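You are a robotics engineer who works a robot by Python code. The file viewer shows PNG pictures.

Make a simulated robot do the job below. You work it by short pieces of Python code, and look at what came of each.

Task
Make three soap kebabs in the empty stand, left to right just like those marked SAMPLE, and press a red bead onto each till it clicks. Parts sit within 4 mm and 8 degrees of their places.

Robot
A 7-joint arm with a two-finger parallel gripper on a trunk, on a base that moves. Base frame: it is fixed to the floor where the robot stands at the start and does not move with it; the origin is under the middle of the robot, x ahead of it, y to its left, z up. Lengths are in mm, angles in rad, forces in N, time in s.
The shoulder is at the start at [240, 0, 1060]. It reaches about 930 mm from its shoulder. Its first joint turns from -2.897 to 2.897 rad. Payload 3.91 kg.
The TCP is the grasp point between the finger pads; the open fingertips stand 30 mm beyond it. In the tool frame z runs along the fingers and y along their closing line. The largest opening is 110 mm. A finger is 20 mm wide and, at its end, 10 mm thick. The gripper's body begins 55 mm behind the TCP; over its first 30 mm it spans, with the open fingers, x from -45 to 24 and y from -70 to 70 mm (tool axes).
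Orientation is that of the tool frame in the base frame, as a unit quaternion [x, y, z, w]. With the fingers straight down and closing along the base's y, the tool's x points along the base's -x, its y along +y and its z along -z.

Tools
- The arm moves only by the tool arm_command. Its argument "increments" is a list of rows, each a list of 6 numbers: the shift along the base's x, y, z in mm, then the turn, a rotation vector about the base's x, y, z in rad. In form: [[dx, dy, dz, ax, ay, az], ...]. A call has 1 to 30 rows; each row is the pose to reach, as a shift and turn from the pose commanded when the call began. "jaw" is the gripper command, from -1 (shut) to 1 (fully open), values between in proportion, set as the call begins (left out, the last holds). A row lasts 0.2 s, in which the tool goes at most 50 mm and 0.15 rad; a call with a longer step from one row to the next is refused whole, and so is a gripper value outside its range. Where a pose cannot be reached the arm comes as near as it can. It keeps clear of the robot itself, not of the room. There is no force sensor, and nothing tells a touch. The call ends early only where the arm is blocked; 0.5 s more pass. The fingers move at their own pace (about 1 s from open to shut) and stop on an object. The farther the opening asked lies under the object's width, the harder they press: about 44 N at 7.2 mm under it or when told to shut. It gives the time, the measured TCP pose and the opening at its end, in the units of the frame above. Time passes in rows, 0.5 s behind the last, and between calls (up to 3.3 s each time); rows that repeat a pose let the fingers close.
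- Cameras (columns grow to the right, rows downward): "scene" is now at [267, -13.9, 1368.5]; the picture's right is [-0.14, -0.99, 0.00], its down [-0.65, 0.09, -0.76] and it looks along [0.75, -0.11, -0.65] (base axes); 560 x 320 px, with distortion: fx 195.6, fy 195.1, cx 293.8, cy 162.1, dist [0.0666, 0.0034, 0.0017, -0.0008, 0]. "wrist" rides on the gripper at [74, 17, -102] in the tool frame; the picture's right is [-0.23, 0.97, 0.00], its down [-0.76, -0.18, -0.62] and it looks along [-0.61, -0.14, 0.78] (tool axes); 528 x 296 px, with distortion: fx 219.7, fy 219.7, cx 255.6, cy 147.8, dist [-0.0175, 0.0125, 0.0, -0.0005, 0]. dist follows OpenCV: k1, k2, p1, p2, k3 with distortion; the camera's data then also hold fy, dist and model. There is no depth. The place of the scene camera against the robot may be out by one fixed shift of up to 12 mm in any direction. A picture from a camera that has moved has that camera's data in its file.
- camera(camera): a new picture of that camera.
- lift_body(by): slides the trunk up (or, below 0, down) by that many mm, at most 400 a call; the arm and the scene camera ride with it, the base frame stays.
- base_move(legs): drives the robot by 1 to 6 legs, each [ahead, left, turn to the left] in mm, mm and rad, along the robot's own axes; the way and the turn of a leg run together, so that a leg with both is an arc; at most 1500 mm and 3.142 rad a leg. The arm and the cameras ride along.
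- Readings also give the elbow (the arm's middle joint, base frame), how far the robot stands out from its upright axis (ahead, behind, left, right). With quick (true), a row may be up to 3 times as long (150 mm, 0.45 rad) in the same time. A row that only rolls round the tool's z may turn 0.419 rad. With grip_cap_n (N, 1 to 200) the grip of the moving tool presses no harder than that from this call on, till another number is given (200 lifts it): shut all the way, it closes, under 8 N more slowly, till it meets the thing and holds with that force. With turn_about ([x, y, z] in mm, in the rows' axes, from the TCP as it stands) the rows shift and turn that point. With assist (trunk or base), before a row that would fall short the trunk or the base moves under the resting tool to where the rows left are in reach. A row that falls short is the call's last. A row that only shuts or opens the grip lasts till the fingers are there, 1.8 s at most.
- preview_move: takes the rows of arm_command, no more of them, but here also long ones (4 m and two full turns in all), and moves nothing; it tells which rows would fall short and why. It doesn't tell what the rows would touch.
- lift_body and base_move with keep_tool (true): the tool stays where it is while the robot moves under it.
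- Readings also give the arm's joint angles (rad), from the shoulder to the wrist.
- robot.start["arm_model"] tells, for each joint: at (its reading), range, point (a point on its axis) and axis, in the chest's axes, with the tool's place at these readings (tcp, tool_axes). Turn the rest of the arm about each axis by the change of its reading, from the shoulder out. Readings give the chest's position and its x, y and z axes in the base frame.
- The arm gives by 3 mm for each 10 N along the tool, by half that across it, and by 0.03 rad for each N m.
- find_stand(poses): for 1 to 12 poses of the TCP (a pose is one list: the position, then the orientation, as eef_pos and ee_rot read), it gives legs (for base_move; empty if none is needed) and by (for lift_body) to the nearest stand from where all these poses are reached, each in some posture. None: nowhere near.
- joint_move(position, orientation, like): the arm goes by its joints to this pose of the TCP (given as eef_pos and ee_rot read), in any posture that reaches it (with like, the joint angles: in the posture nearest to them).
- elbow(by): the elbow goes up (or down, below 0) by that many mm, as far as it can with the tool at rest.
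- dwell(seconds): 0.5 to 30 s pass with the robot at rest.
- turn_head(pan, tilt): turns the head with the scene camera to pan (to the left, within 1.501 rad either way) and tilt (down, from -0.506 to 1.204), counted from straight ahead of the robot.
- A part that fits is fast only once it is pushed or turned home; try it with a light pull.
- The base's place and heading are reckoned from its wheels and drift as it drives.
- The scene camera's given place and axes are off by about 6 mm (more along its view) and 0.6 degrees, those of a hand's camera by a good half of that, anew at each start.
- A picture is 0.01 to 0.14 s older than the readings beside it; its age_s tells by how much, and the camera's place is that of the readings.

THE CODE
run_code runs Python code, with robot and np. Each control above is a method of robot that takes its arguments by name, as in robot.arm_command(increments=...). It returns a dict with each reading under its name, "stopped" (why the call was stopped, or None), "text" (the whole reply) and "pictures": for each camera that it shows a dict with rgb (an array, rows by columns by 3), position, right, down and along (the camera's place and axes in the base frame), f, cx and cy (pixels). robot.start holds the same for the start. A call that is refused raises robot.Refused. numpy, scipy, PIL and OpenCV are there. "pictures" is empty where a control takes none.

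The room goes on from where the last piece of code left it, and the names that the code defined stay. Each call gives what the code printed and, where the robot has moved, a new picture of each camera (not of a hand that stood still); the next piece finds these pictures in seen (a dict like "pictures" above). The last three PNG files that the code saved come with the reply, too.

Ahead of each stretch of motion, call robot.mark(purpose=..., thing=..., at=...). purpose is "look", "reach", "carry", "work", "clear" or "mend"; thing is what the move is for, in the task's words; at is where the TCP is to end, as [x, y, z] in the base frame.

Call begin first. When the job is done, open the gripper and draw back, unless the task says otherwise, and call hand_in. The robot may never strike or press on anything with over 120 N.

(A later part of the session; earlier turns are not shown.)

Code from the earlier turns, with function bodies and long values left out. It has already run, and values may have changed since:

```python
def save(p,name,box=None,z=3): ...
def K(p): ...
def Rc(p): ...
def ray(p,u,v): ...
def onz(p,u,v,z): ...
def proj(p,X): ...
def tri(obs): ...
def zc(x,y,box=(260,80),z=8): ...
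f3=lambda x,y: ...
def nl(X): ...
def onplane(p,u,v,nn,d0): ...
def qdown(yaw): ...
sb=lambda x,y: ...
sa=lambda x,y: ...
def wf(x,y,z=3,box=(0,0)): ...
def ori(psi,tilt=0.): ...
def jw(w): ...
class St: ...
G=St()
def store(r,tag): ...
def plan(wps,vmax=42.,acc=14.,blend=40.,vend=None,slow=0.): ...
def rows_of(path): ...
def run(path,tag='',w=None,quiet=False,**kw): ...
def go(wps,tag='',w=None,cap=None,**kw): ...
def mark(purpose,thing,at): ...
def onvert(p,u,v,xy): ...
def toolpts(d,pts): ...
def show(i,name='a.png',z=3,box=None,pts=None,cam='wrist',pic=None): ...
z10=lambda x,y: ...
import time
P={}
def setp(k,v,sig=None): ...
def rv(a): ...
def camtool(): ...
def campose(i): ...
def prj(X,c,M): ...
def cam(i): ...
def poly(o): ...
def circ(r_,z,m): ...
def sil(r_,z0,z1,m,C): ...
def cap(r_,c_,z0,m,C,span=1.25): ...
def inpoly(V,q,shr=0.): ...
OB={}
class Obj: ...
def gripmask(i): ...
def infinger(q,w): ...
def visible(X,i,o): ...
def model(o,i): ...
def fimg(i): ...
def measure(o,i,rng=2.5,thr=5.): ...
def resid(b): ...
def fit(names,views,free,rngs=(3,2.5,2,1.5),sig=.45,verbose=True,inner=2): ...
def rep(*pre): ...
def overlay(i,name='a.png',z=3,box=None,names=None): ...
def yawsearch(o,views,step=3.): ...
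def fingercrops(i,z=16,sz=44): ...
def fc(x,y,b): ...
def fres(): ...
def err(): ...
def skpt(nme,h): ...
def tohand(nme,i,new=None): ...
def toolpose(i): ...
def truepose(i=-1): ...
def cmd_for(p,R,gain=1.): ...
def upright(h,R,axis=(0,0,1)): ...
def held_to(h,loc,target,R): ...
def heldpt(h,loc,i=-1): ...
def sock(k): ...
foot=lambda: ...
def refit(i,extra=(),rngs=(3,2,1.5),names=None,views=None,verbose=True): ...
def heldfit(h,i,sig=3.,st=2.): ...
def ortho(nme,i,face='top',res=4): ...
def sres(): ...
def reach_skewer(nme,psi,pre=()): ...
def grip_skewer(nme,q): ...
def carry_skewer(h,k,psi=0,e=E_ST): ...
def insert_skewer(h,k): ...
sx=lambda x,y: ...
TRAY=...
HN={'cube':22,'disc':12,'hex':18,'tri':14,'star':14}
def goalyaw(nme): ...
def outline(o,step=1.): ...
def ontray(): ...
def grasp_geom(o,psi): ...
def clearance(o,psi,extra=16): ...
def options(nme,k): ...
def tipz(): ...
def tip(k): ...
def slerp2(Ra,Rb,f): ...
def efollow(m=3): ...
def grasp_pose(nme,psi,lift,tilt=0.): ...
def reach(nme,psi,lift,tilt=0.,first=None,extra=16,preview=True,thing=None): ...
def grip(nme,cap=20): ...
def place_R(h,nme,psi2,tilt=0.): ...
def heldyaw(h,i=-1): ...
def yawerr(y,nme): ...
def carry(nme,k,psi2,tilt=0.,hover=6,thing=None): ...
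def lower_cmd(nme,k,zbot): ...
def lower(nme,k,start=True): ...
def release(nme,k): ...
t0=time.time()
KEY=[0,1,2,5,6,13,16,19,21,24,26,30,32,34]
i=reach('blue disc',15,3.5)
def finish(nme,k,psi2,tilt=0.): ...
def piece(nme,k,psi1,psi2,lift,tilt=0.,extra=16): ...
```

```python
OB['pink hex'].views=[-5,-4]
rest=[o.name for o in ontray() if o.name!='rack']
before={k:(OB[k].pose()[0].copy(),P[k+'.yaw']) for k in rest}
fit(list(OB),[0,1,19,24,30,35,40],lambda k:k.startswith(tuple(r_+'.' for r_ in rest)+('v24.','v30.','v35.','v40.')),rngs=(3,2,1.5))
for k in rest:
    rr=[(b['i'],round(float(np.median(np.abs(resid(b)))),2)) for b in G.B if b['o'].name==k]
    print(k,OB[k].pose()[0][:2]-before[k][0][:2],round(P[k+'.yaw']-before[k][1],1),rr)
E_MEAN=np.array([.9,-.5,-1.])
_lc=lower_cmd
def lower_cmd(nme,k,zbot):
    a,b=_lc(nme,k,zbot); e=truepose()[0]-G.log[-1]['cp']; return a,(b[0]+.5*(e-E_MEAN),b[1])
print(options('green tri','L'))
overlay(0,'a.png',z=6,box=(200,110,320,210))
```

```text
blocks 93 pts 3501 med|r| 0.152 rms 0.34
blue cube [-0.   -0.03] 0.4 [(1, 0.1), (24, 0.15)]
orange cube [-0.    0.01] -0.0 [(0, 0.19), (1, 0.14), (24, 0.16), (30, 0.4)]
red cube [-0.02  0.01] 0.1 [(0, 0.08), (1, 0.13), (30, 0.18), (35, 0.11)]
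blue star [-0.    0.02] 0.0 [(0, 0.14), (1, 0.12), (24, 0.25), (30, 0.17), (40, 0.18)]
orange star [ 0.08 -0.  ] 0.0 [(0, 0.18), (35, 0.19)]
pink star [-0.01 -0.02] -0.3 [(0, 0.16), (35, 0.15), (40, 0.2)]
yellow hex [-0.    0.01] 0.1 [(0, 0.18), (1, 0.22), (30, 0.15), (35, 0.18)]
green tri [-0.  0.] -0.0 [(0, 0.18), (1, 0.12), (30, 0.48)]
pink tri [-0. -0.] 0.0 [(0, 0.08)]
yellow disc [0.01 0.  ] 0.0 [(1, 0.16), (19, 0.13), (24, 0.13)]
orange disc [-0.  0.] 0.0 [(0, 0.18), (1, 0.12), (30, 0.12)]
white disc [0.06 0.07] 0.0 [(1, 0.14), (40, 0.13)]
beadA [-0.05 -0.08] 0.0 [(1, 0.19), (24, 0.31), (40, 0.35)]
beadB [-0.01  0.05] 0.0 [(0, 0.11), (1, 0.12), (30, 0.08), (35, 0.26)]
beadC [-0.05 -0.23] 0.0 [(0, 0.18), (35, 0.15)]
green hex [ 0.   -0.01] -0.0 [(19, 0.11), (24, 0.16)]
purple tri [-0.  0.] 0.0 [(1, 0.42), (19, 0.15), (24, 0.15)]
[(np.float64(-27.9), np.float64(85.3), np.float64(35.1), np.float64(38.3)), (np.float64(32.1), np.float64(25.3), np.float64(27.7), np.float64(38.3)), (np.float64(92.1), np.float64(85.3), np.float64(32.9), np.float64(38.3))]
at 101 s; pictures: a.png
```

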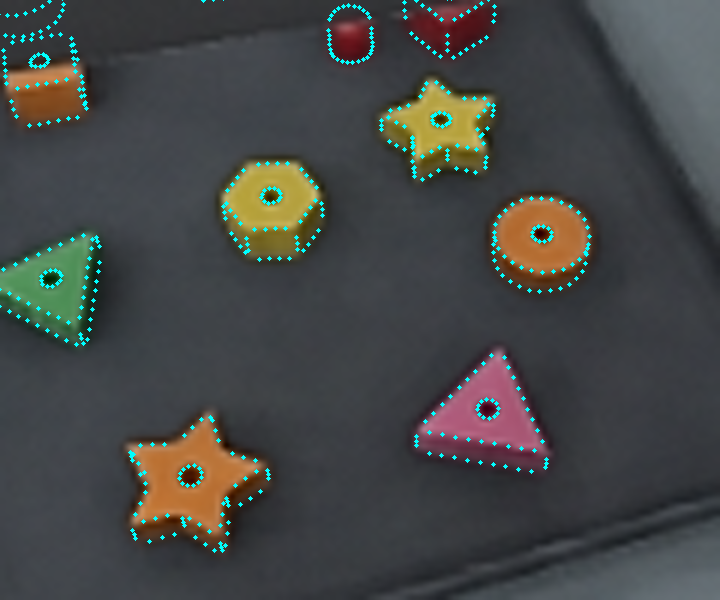

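```python
G.eT=np.array([1.,-1.3,-1.2]); G.eS=np.array([.6,-.2,-1.4])
piece('green tri','L',32.1,25.3,3.8)
```

```text
[45] at green tri t=105.0 p=[922.6, -347.8, 898.5] err=[ 0.1 -0.5 -1.6] aerr=[0.0, 0.0, -0.05] w=54.5 q=[-0.478, 1.55, 1.691, 1.74, 1.611, 1.454, 1.025] elbow=[882.4, 7.9, 1144.9] trunk=[-675.0, 7.0]
blocks 7 pts 268 med|r| 0.234 rms 0.455
grasp off by [ 1.07 -0.3   0.24] yaw 62.3 true-cmd [-0.35 -0.71 -1.44]
[46] grip green tri t=106.2 p=[923.8, -348.4, 898.7] err=[ 0.2 -0.8 -1.6] aerr=[-0.03, 0.11, 0.06] w=38.8 q=[-0.476, 1.55, 1.691, 1.735, 1.611, 1.454, 1.028] elbow=[886.4, 6.6, 1147.5] trunk=[-675.0, 7.0]
blocks 7 pts 255 med|r| 0.229 rms 0.424
moved [-0.01  0.16  0.  ] -0.3
held [ 0.29  6.71 33.56]
heading 25.5
[47] hover green tri t=110.3 p=[1057.3, 203.3, 1045.8] err=[ 1.  -0.1 -0.7] aerr=[-0.2, -0.19, 0.15] w=38.2 q=[-1.417, 1.66, 1.436, 1.442, 1.496, 1.714, 2.367] elbow=[707.6, 281.9, 1194.8] trunk=[-675.0, 7.0]
blocks 20 pts 543 med|r| 0.172 rms 0.391
slip [-0.13  0.12  0.05] hole - tip [-0.04 -0.27  5.97] axis [-0.1   0.15] yaw err 0.4 true-cmd [ 0.44 -0.55 -1.36]
underside to 976.9 gap 0.4
[48] lower green tri t=111.7 p=[1055.6, 201.7, 1011.4] err=[-0.5 -1.9 -0.3] aerr=[-0.35, -0.29, 0.08] w=38.2 q=[-1.426, 1.616, 1.477, 1.464, 1.532, 1.669, 2.367] elbow=[708.2, 287.1, 1179.9] trunk=[-675.0, 7.0]
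blocks 18 pts 433 med|r| 0.159 rms 0.371
underside at [ -0.24  -1.11 977.11] true-cmd [ 0.38 -1.58 -0.93] held resid 0.19
[49] open green tri t=112.5 p=[1055.8, 201.7, 1011.5] err=[-0.3 -1.9 -0.2] aerr=[-0.23, 0.21, 0.08] w=51.2 q=[-1.419, 1.618, 1.478, 1.456, 1.529, 1.676, 2.368] elbow=[708.6, 284.8, 1178.3] trunk=[-675.0, 7.0]
blocks 18 pts 449 med|r| 0.16 rms 0.38
rests at [ -0.12  -0.5  976.54] expected z 976.5 yaw err -0.1
at 113 s; pictures: scene, wrist, c.png, a.png, b.png
```

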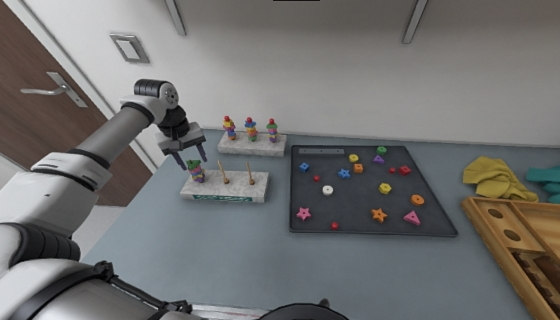

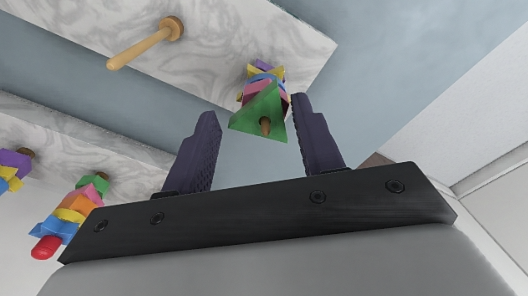

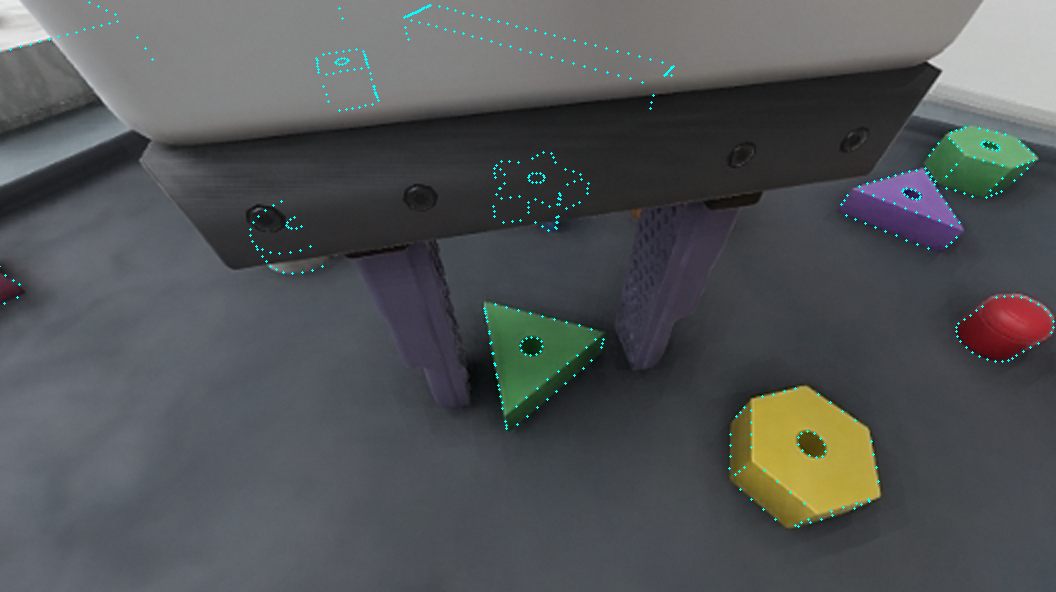

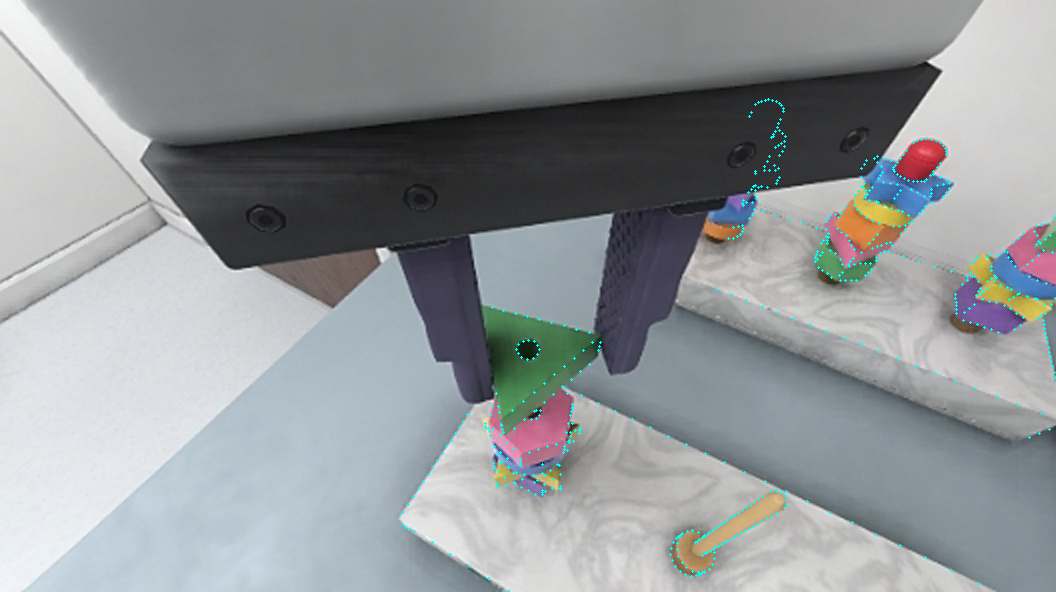

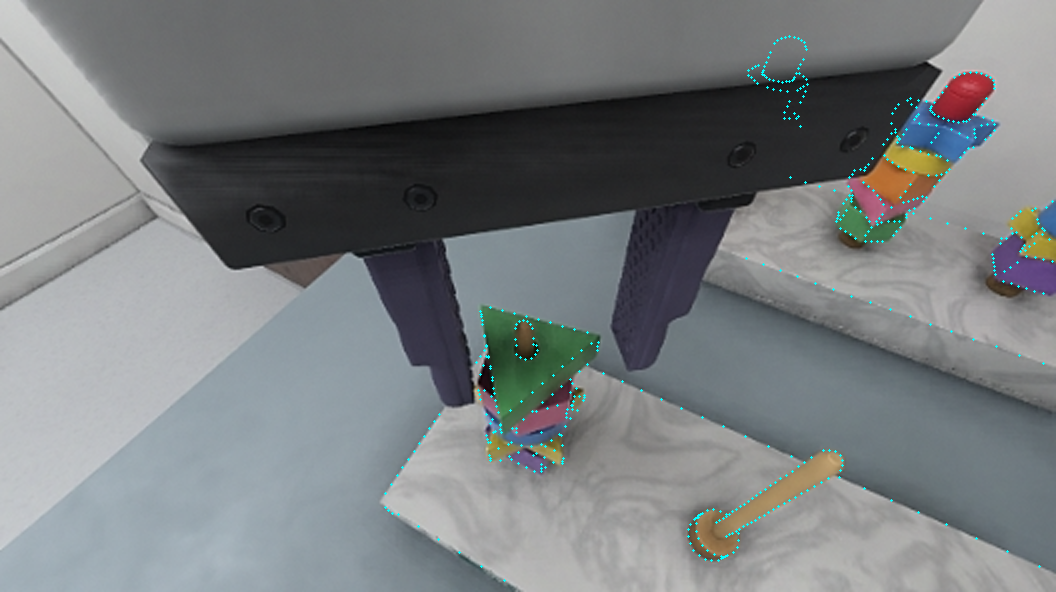

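```python
G.eT=np.array([.6,-1.1,-1.5])
piece('orange disc','R',-10,-10,6.5,tilt=20)
```

```text
[50] at orange disc t=117.4 p=[841.9, -507.8, 900.8] err=[ 0.3  0.6 -0.5] aerr=[0.16, 0.1, -0.11] w=51.2 q=[-0.026, 1.581, 1.752, 1.656, 1.916, 1.461, 1.347] elbow=[864.3, -154.4, 1160.0] trunk=[-675.0, 7.0]
blocks 7 pts 264 med|r| 0.163 rms 0.377
grasp off by [ 1.12 -1.88 -1.55] yaw 0.0 true-cmd [-0.65  0.86  0.05]
[51] grip orange disc t=118.6 p=[842.7, -509.8, 900.0] err=[-0.1  0.4  0.3] aerr=[0.07, 0.1, -0.24] w=35.5 q=[-0.023, 1.574, 1.742, 1.644, 1.922, 1.468, 1.358] elbow=[861.5, -155.5, 1153.8] trunk=[-675.0, 7.0]
blocks 7 pts 243 med|r| 0.158 rms 0.318
moved [ 0.   -0.54  0.  ] 0.0
held [ 3.34  0.27 35.68]
[52] hover orange disc t=122.5 p=[999.7, 36.2, 1047.9] err=[ 0.7 -1.1  0.3] aerr=[0.05, 0.15, -0.11] w=34.8 q=[-1.515, 1.655, 1.396, 2.086, 1.634, 1.417, 2.433] elbow=[677.1, 298.8, 1194.0] trunk=[-675.0, 7.0]
blocks 29 pts 1040 med|r| 0.149 rms 0.324
slip [-0.11  0.04  0.15] hole - tip [ 0.5  -1.36  7.35] axis [0.28 0.04] yaw err 0.0 true-cmd [ 0.88 -1.74  0.08]
underside to 912.7 gap 2.2
[53] lower orange disc t=124.8 p=[1001.1, 38.6, 945.5] err=[ 2.8  0.5 -2.4] aerr=[-0.15, -0.12, -0.13] w=34.8 q=[-1.531, 1.517, 1.606, 2.115, 1.869, 1.304, 2.41] elbow=[674.7, 308.1, 1140.4] trunk=[-675.0, 7.0]
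blocks 13 pts 436 med|r| 0.163 rms 0.386
underside at [  0.98   0.99 911.89] true-cmd [ 1.78 -0.16 -1.29] held resid 0.14
[54] open orange disc t=125.6 p=[1001.0, 38.5, 945.8] err=[ 2.7  0.4 -2.1] aerr=[-0.15, -0.12, -0.13] w=48.2 q=[-1.531, 1.517, 1.606, 2.115, 1.869, 1.304, 2.409] elbow=[672.5, 303.4, 1141.6] trunk=[-675.0, 7.0]
blocks 13 pts 458 med|r| 0.165 rms 0.358
rests at [  0.82   0.36 910.74] expected z 910.5 yaw err 0.0
at 126 s; pictures: scene, wrist, c.png, a.png, b.png
```

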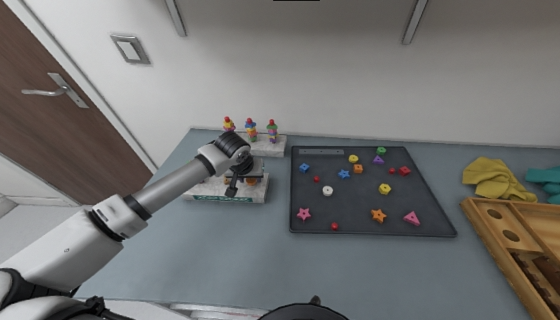

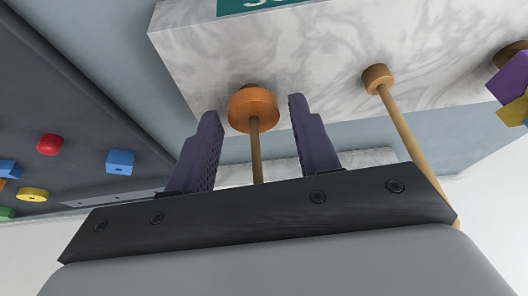

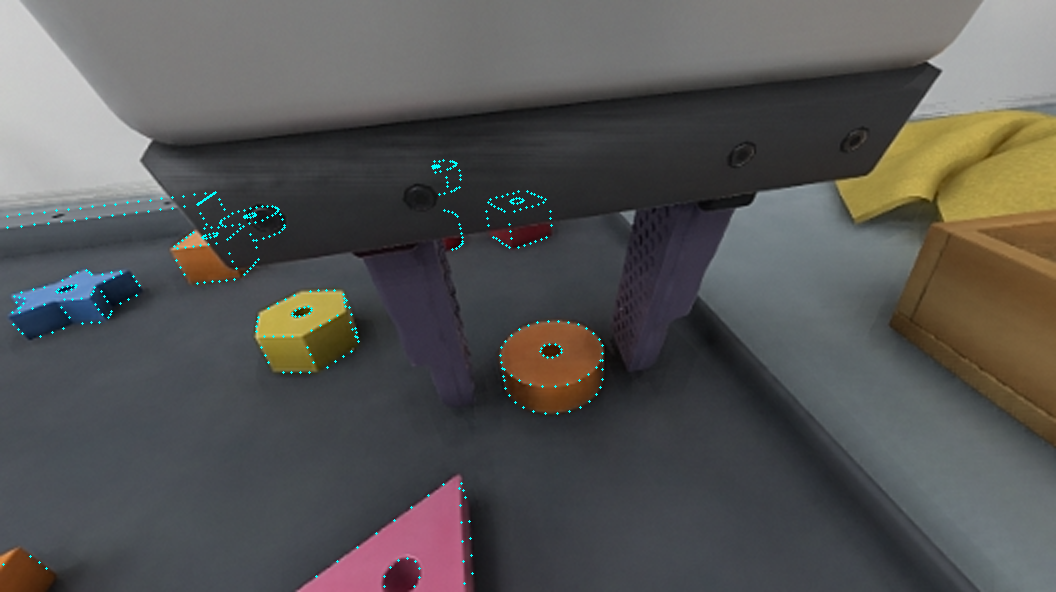

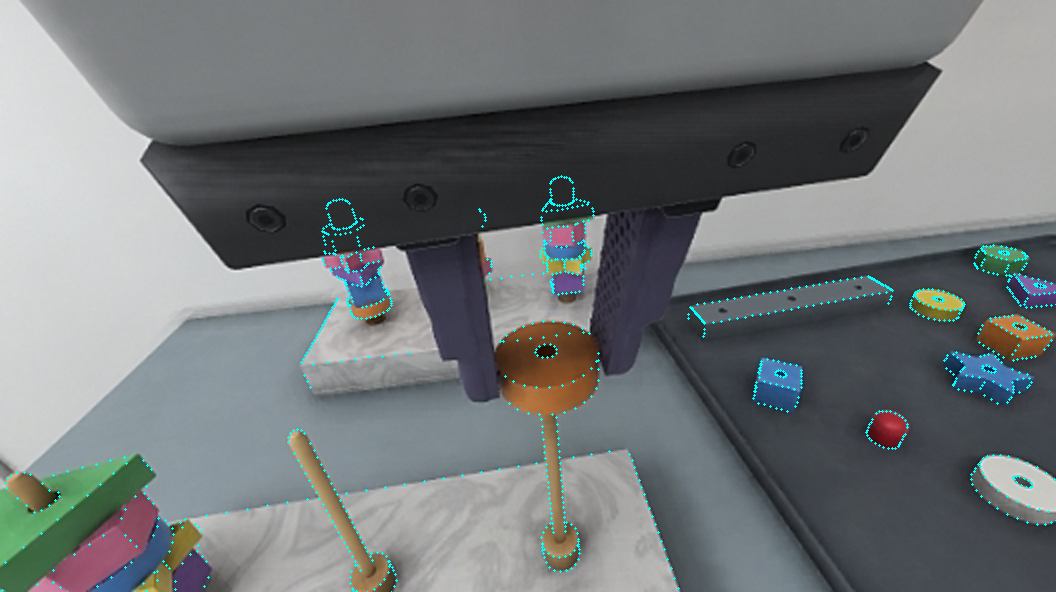

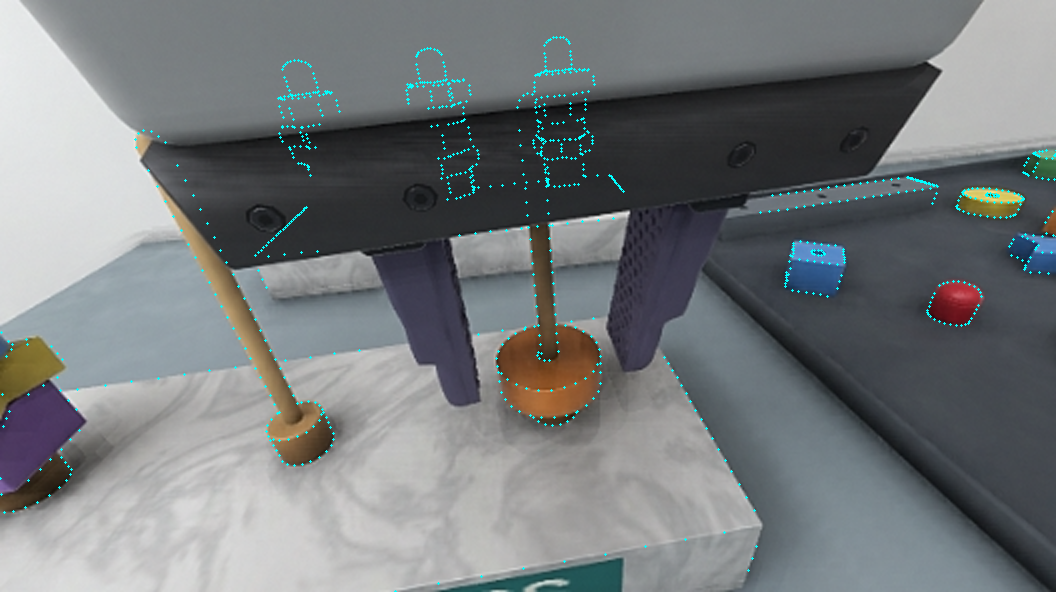

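```python
G.eT=np.array([.8,-1.0,-1.2]); G.eS=np.array([.8,-1.,-.9])
piece('blue cube','R',39.9,10.4,8)
```

```text
[55] at blue cube t=129.1 p=[1065.0, -168.5, 902.5] err=[ 1.4 -0.8 -1.8] aerr=[0.18, 0.19, -0.02] w=43.7 q=[-0.805, 1.541, 1.676, 1.55, 1.599, 1.47, 1.405] elbow=[853.5, 122.3, 1145.9] trunk=[-675.0, 7.0]
blocks 5 pts 121 med|r| 0.137 rms 0.416
grasp off by [ 0.25 -0.69  0.42] yaw 85.0 true-cmd [ 0.59 -0.67 -1.62]
[56] grip blue cube t=130.5 p=[1063.8, -168.5, 904.0] err=[-0.1 -0.1 -0.7] aerr=[0.22, 0.08, -0.02] w=27.5 q=[-0.801, 1.541, 1.674, 1.548, 1.599, 1.47, 1.405] elbow=[853.6, 120.1, 1147.8] trunk=[-675.0, 7.0]
blocks 4 pts 107 med|r| 0.112 rms 0.3
moved [-0.33  0.51  0.  ] 0.2
held [-0.13  0.29 38.11]
heading 9.9
[57] hover blue cube t=133.2 p=[1008.0, 34.8, 1049.4] err=[ 0.5 -1.4 -1.1] aerr=[-0.01, 0.38, -0.13] w=27.4 q=[-1.328, 1.679, 1.415, 1.817, 1.428, 1.7, 2.173] elbow=[733.0, 264.1, 1205.3] trunk=[-675.0, 7.0]
blocks 16 pts 612 med|r| 0.175 rms 0.367
slip [-0.13 -0.03  0.14] hole - tip [-0.41 -0.06  5.99] axis [ 0.35 -0.04] yaw err -0.7 true-cmd [ 0.41 -1.14 -0.77]
underside to 922.9 gap 0.4
[58] lower blue cube t=135.3 p=[1009.1, 34.9, 962.4] err=[ 1.7 -1.1  0.4] aerr=[-0.03, 0.03, 0.21] w=27.4 q=[-1.339, 1.555, 1.55, 1.854, 1.587, 1.593, 2.147] elbow=[731.1, 269.4, 1156.0] trunk=[-675.0, 7.0]
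blocks 13 pts 351 med|r| 0.24 rms 0.428
underside at [  1.03   0.02 922.3 ] true-cmd [ 1.61 -0.71 -1.46] held resid 0.35
[59] open blue cube t=136.1 p=[1009.0, 34.8, 962.3] err=[ 1.6 -1.2  0.3] aerr=[-0.03, 0.03, 0.21] w=39.3 q=[-1.339, 1.555, 1.55, 1.854, 1.587, 1.593, 2.147] elbow=[731.1, 269.4, 1156.0] trunk=[-675.0, 7.0]
blocks 13 pts 378 med|r| 0.22 rms 0.428
rests at [  0.27   0.13 922.82] expected z 922.5 yaw err -0.5
at 136 s; pictures: scene, wrist, c.png, a.png, b.png
```

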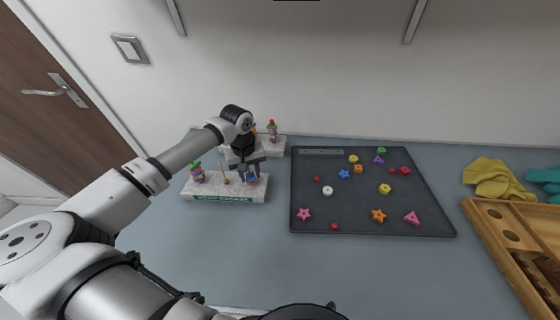

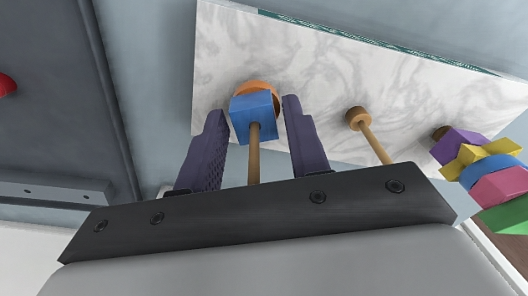

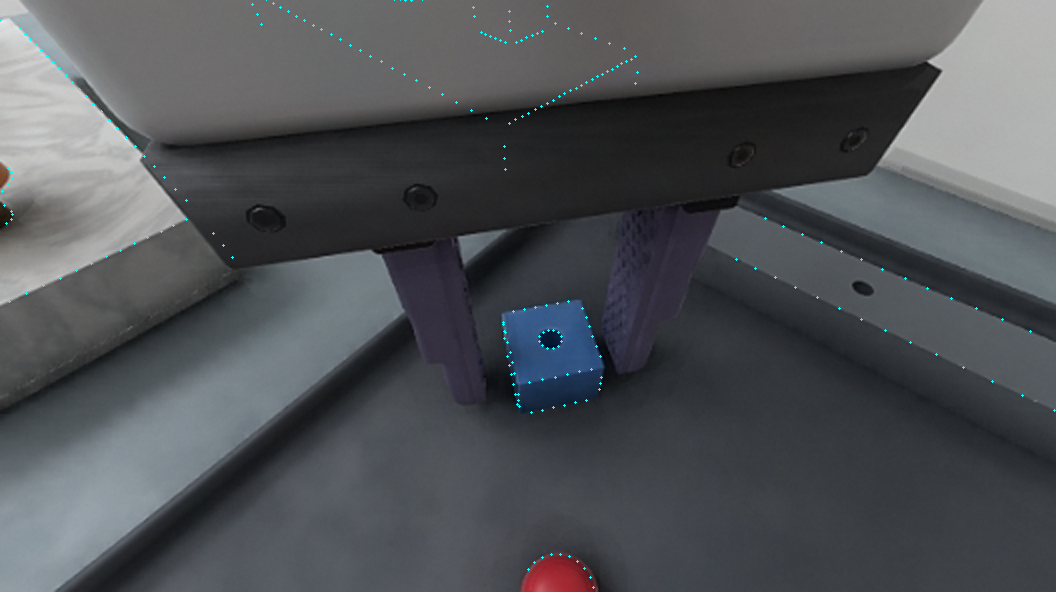

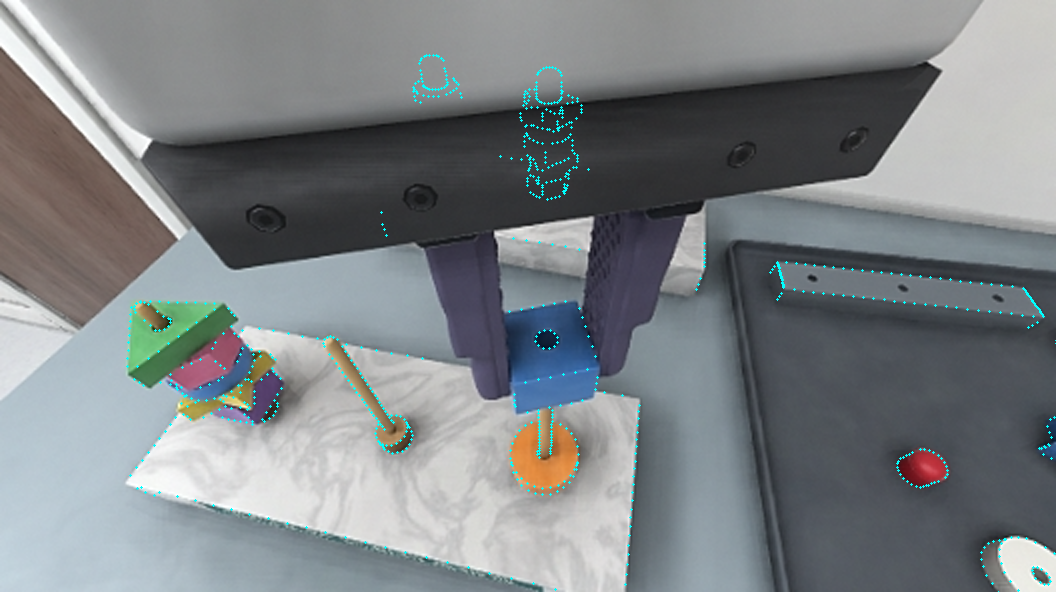

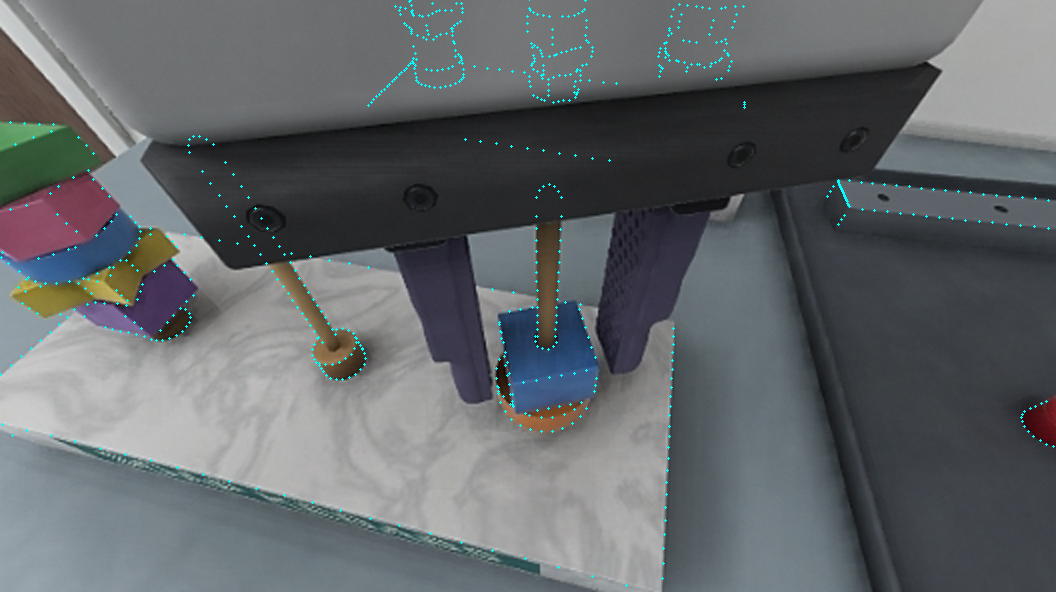

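```python
print(options('purple tri','R'))
piece('purple tri','R',10.5,35.1,4.0)
```

```text
[(np.float64(10.4), np.float64(35.2), np.float64(17.1), np.float64(38.3)), (np.float64(70.4), np.float64(95.2), np.float64(0.0), np.float64(38.3))]
[60] at purple tri t=140.1 p=[1052.5, -472.2, 900.5] err=[ 0.6 -1.9  0. ] aerr=[-0.12, 0.1, -0.17] w=54.4 q=[0.035, 1.508, 1.642, 0.747, 1.559, 1.477, 1.887] elbow=[852.4, -171.0, 1140.2] trunk=[-675.0, 7.0]
blocks 8 pts 233 med|r| 0.342 rms 0.489
grasp off by [ 0.18 -0.91 -0.21] yaw 100.4 true-cmd [ 0.14 -0.5  -1.2 ]
[61] grip purple tri t=141.7 p=[1052.8, -473.1, 898.9] err=[ 0.7 -1.9 -1.4] aerr=[-0.11, -0.01, -0.17] w=38.1 q=[0.038, 1.508, 1.642, 0.74, 1.559, 1.477, 1.89] elbow=[848.2, -172.9, 1140.7] trunk=[-675.0, 7.0]
blocks 7 pts 232 med|r| 0.277 rms 0.404
moved [0.02 0.22 0.  ] -0.2
held [-0.36 -5.92 34.18]
heading 35.2
[62] hover purple tri t=145.3 p=[1005.3, 42.0, 1047.0] err=[1.2 0.5 0.5] aerr=[-0.13, 0.11, -0.26] w=38.1 q=[-1.347, 1.676, 1.419, 1.822, 1.422, 1.689, 1.745] elbow=[730.5, 271.2, 1202.4] trunk=[-675.0, 7.0]
blocks 17 pts 447 med|r| 0.145 rms 0.326
slip [-0.2  -0.22  0.13] hole - tip [1.22 1.35 6.22] axis [0.25 0.25] yaw err -0.0 true-cmd [ 1.62  0.42 -0.48]
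underside to 944.9 gap 0.4
[63] lower purple tri t=147.3 p=[1002.7, 40.0, 980.1] err=[-0.4 -0.5  0.2] aerr=[-0.1, -0.15, -0.19] w=38.1 q=[-1.36, 1.599, 1.531, 1.871, 1.538, 1.599, 1.728] elbow=[727.1, 273.1, 1172.5] trunk=[-675.0, 7.0]
blocks 7 pts 224 med|r| 0.17 rms 0.351
underside at [ -0.83  -0.05 945.05] true-cmd [ 0.32 -0.24 -0.57] held resid 0.19
[64] open purple tri t=148.1 p=[1003.0, 39.9, 980.2] err=[-0.1 -0.6  0.3] aerr=[-0.1, -0.15, -0.19] w=50.2 q=[-1.36, 1.599, 1.531, 1.869, 1.538, 1.599, 1.728] elbow=[729.2, 274.2, 1172.1] trunk=[-675.0, 7.0]
blocks 7 pts 225 med|r| 0.131 rms 0.321
rests at [ -0.43   0.03 944.42] expected z 944.5 yaw err -0.0
at 148 s; pictures: scene, wrist, c.png, a.png, b.png
```

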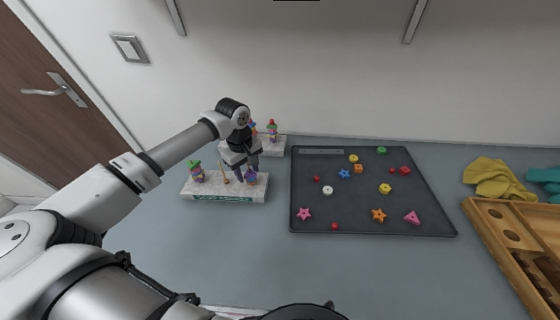

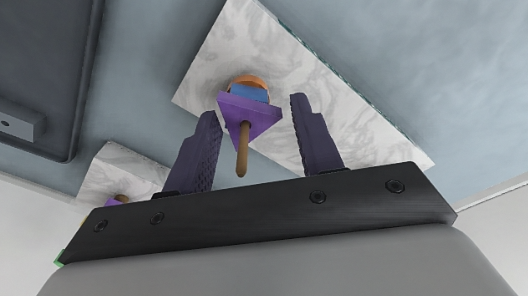

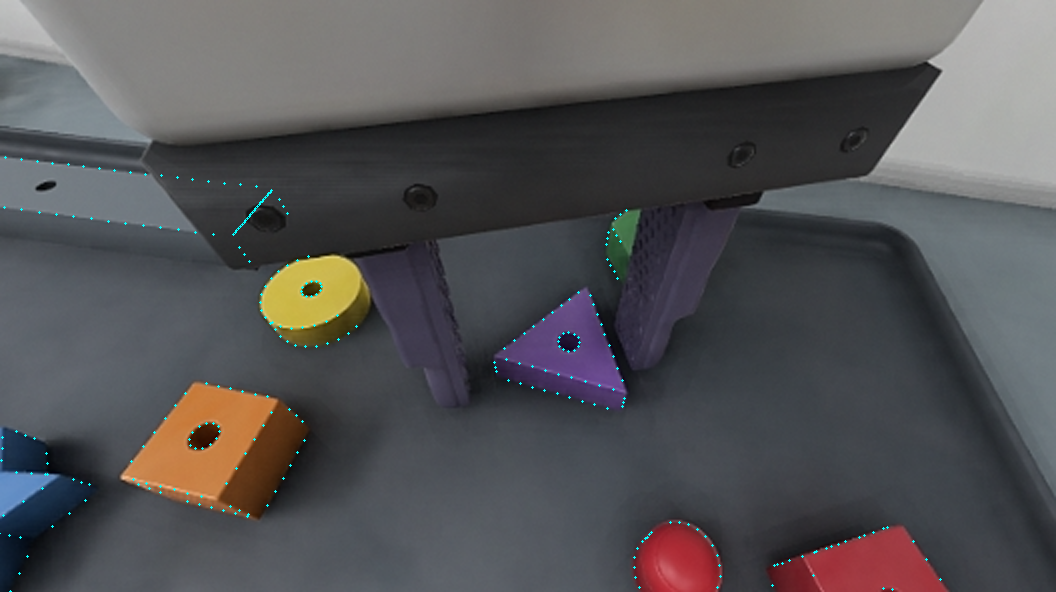

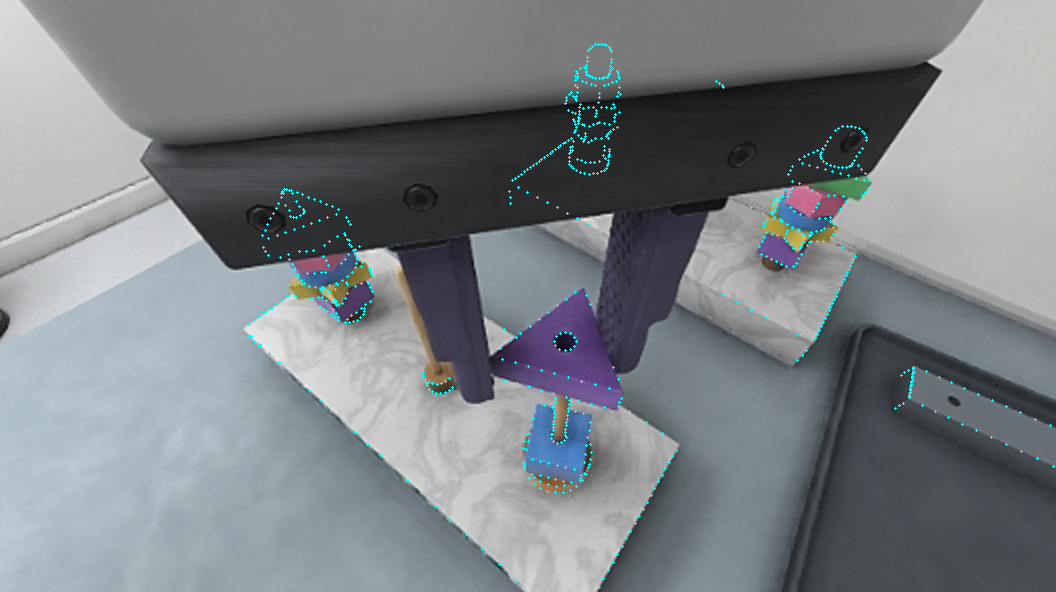

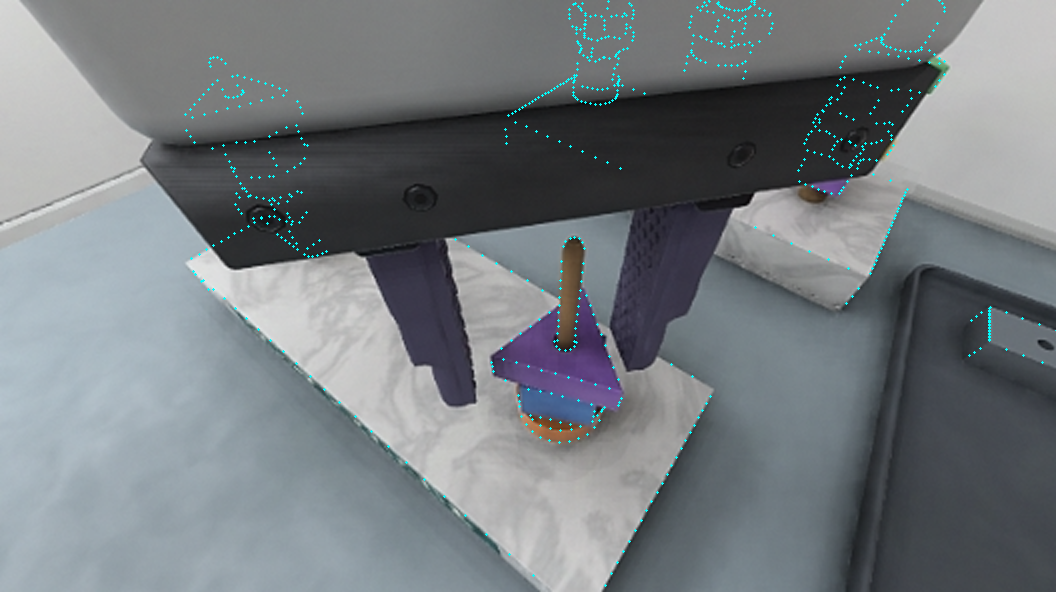

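```python
print([tuple(float(v) for v in t) for t in options('pink star','R')])
def foot_overlay(nme,psi,i,name,extra=16,lift=4,z=3,box=None):
    c,wd,hx,hy=grasp_geom(OB[nme],psi); hw=(wd+extra)/2; pts=[]
    for sg in(1,-1):
        for a in np.linspace(-10,10,11):
            for b in (hw,hw+11): pts.append(np.r_[c+hx*a+hy*sg*b,P['tray.z']+lift])
        for b in np.linspace(hw,hw+11,6):
            for a in (-10,10): pts.append(np.r_[c+hx*a+hy*sg*b,P['tray.z']+lift])
    for a,b in zip(TRAY,np.roll(TRAY,-1,0)):
        for q in np.linspace(a,b,50):
            X=np.r_[q,872]; c_,M=campose(i); Y=(X-c_)@M
            if Y[2]>40 and np.hypot(*Y[:2])<1.5*Y[2]: pts.append(X)
    show(i,name,z,box,pts=np.array(pts),pic=cam(i))
foot_overlay('pink star',38.2,40,'a.png',z=5,box=(0,130,260,296))
foot_overlay('pink star',38.2,0,'b.png',z=7,box=(40,160,200,290))
foot_overlay('green hex',13.8,19,'c.png',z=6,box=(380,140,528,280),lift=8)
```

```text
[(-33.8, 6.9, 2.5, 42.3), (2.2, 42.9, 0.0, 42.3), (38.2, 6.9, 8.6, 42.3), (74.2, 42.9, 6.8, 42.3)]
at 148 s; pictures: a.png, b.png, c.png
```

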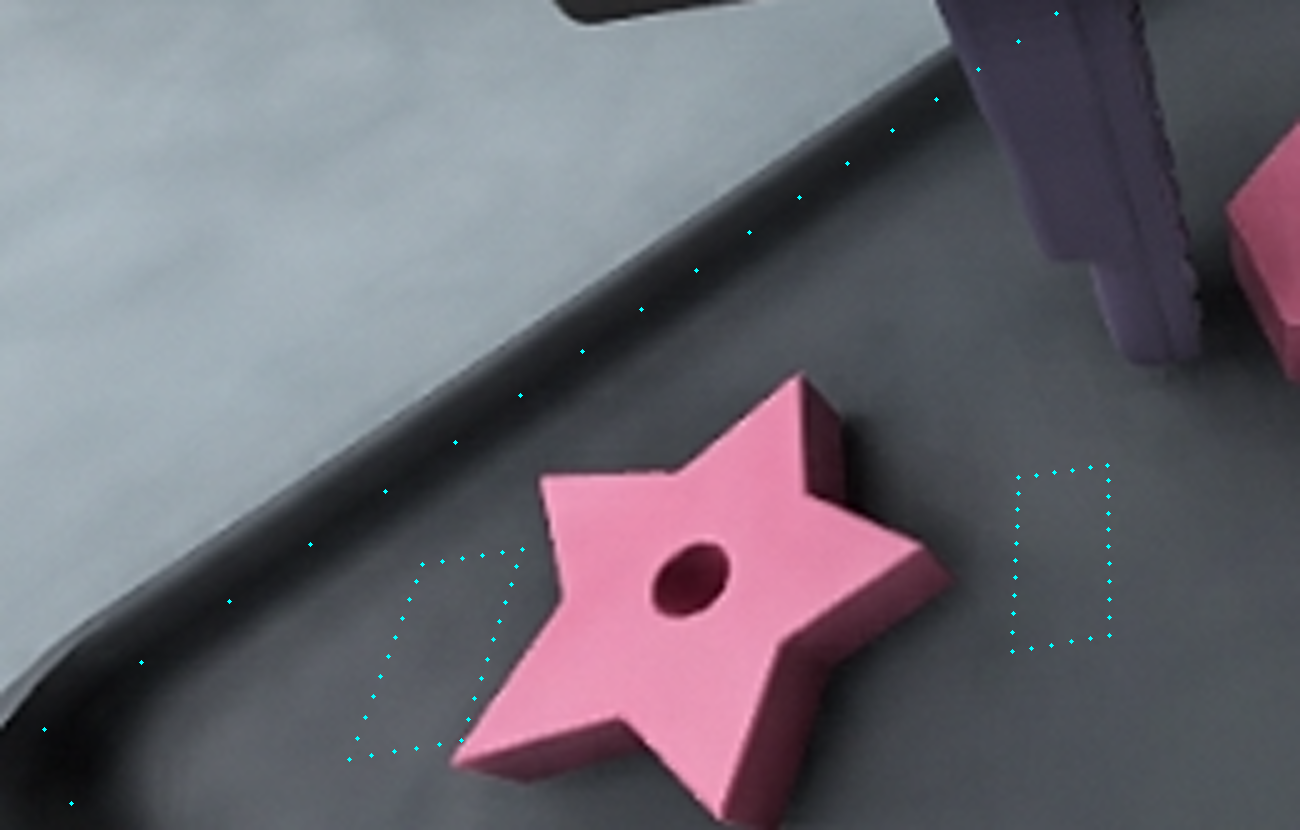

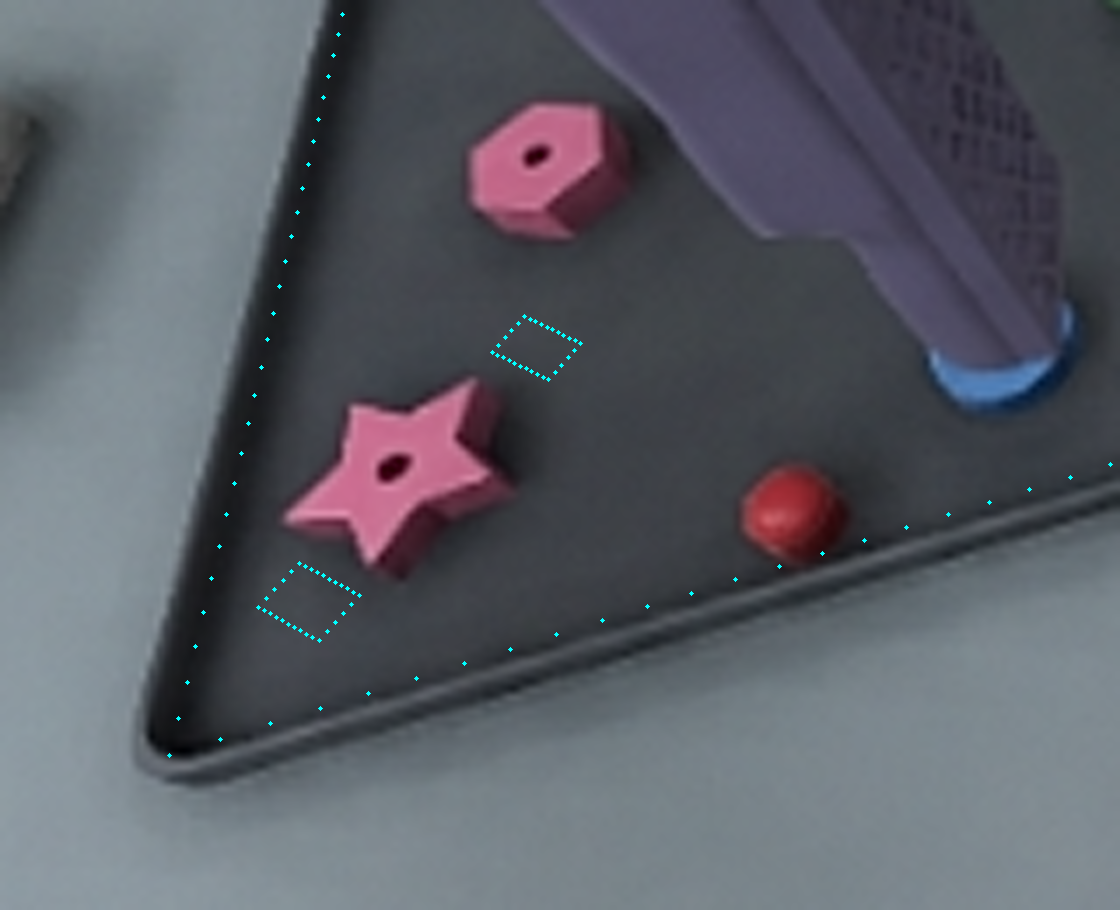

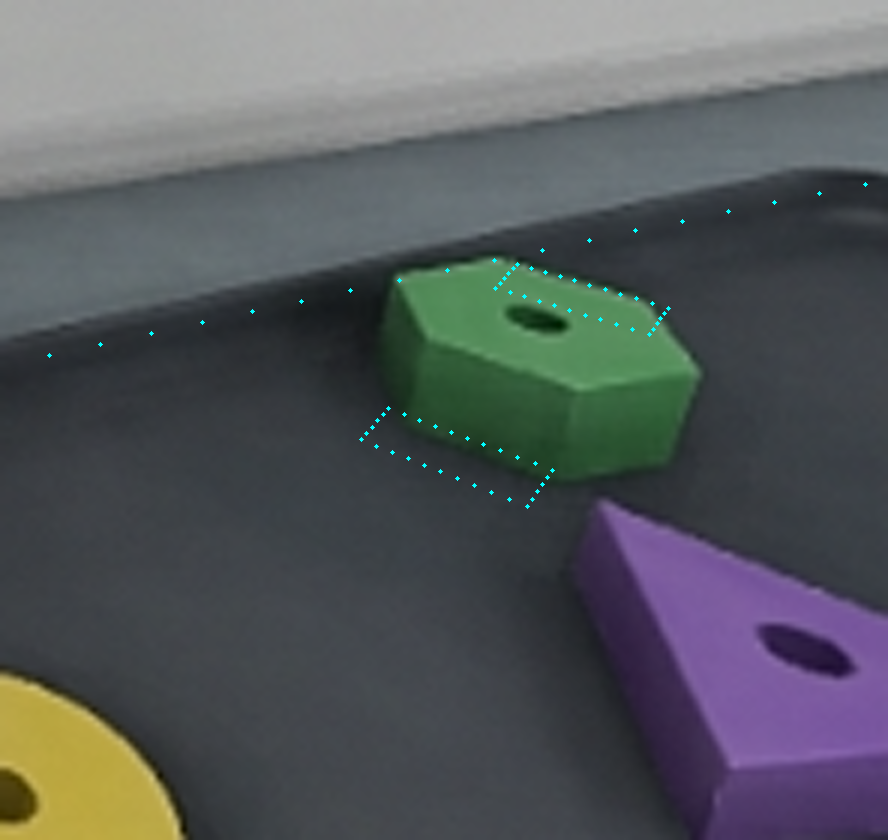

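```python
piece('pink star','R',38.2,6.9,4.0,extra=15)
```

```text
[65] at pink star t=150.9 p=[870.8, -122.7, 899.1] err=[-0.4 -0.  -1.3] aerr=[0.18, -0.18, -0.13] w=57.4 q=[-1.148, 1.546, 1.733, 2.276, 1.698, 1.466, 1.049] elbow=[783.4, 224.0, 1148.7] trunk=[-675.0, 7.0]
blocks 5 pts 158 med|r| 0.142 rms 0.268
grasp off by [ 0.95 -0.77 -0.07] yaw 20.2 true-cmd [-0.56 -0.02 -1.23]
[66] grip pink star t=152.0 p=[872.2, -124.1, 899.8] err=[ 0.1 -0.6 -0.5] aerr=[0.15, -0.07, -0.13] w=42.5 q=[-1.145, 1.546, 1.731, 2.271, 1.698, 1.466, 1.051] elbow=[787.3, 224.2, 1151.7] trunk=[-675.0, 7.0]
blocks 5 pts 156 med|r| 0.188 rms 0.314
moved [ 0.01 -0.06  0.  ] 0.1
held [ 0.72  3.77 34.  ]
heading 6.7
[67] hover pink star t=154.7 p=[1008.3, 31.3, 1044.8] err=[-0.  -1.  -1.4] aerr=[0.17, -0.11, 0.08] w=42.2 q=[-1.321, 1.662, 1.408, 1.826, 1.449, 1.702, 2.213] elbow=[734.7, 265.0, 1199.0] trunk=[-675.0, 7.0]
blocks 19 pts 669 med|r| 0.179 rms 0.391
slip [-0.21  0.   -0.  ] hole - tip [-0.24 -0.52  5.72] axis [-0.43 -0.21] yaw err -0.0 true-cmd [ 0.55 -0.99 -0.95]
underside to 958.9 gap 0.4
[68] lower pink star t=156.4 p=[1007.6, 31.4, 993.7] err=[-1.  -1.3 -0.1] aerr=[0.02, -0.22, 0.19] w=42.2 q=[-1.326, 1.595, 1.492, 1.841, 1.522, 1.641, 2.213] elbow=[738.2, 269.9, 1172.2] trunk=[-675.0, 7.0]
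blocks 15 pts 485 med|r| 0.185 rms 0.425
underside at [ -0.06  -0.81 958.59] true-cmd [ 0.69 -1.47 -1.26] held resid 0.17
[69] open pink star t=157.1 p=[1007.5, 31.2, 993.7] err=[-1.1 -1.5 -0.1] aerr=[0.02, -0.22, 0.19] w=54.1 q=[-1.326, 1.597, 1.492, 1.843, 1.522, 1.639, 2.213] elbow=[735.3, 268.5, 1173.7] trunk=[-675.0, 7.0]
blocks 15 pts 491 med|r| 0.209 rms 0.412
rests at [ -0.26  -0.61 958.6 ] expected z 958.5 yaw err -0.0
at 157 s; pictures: scene, wrist, c.png, a.png, b.png
```

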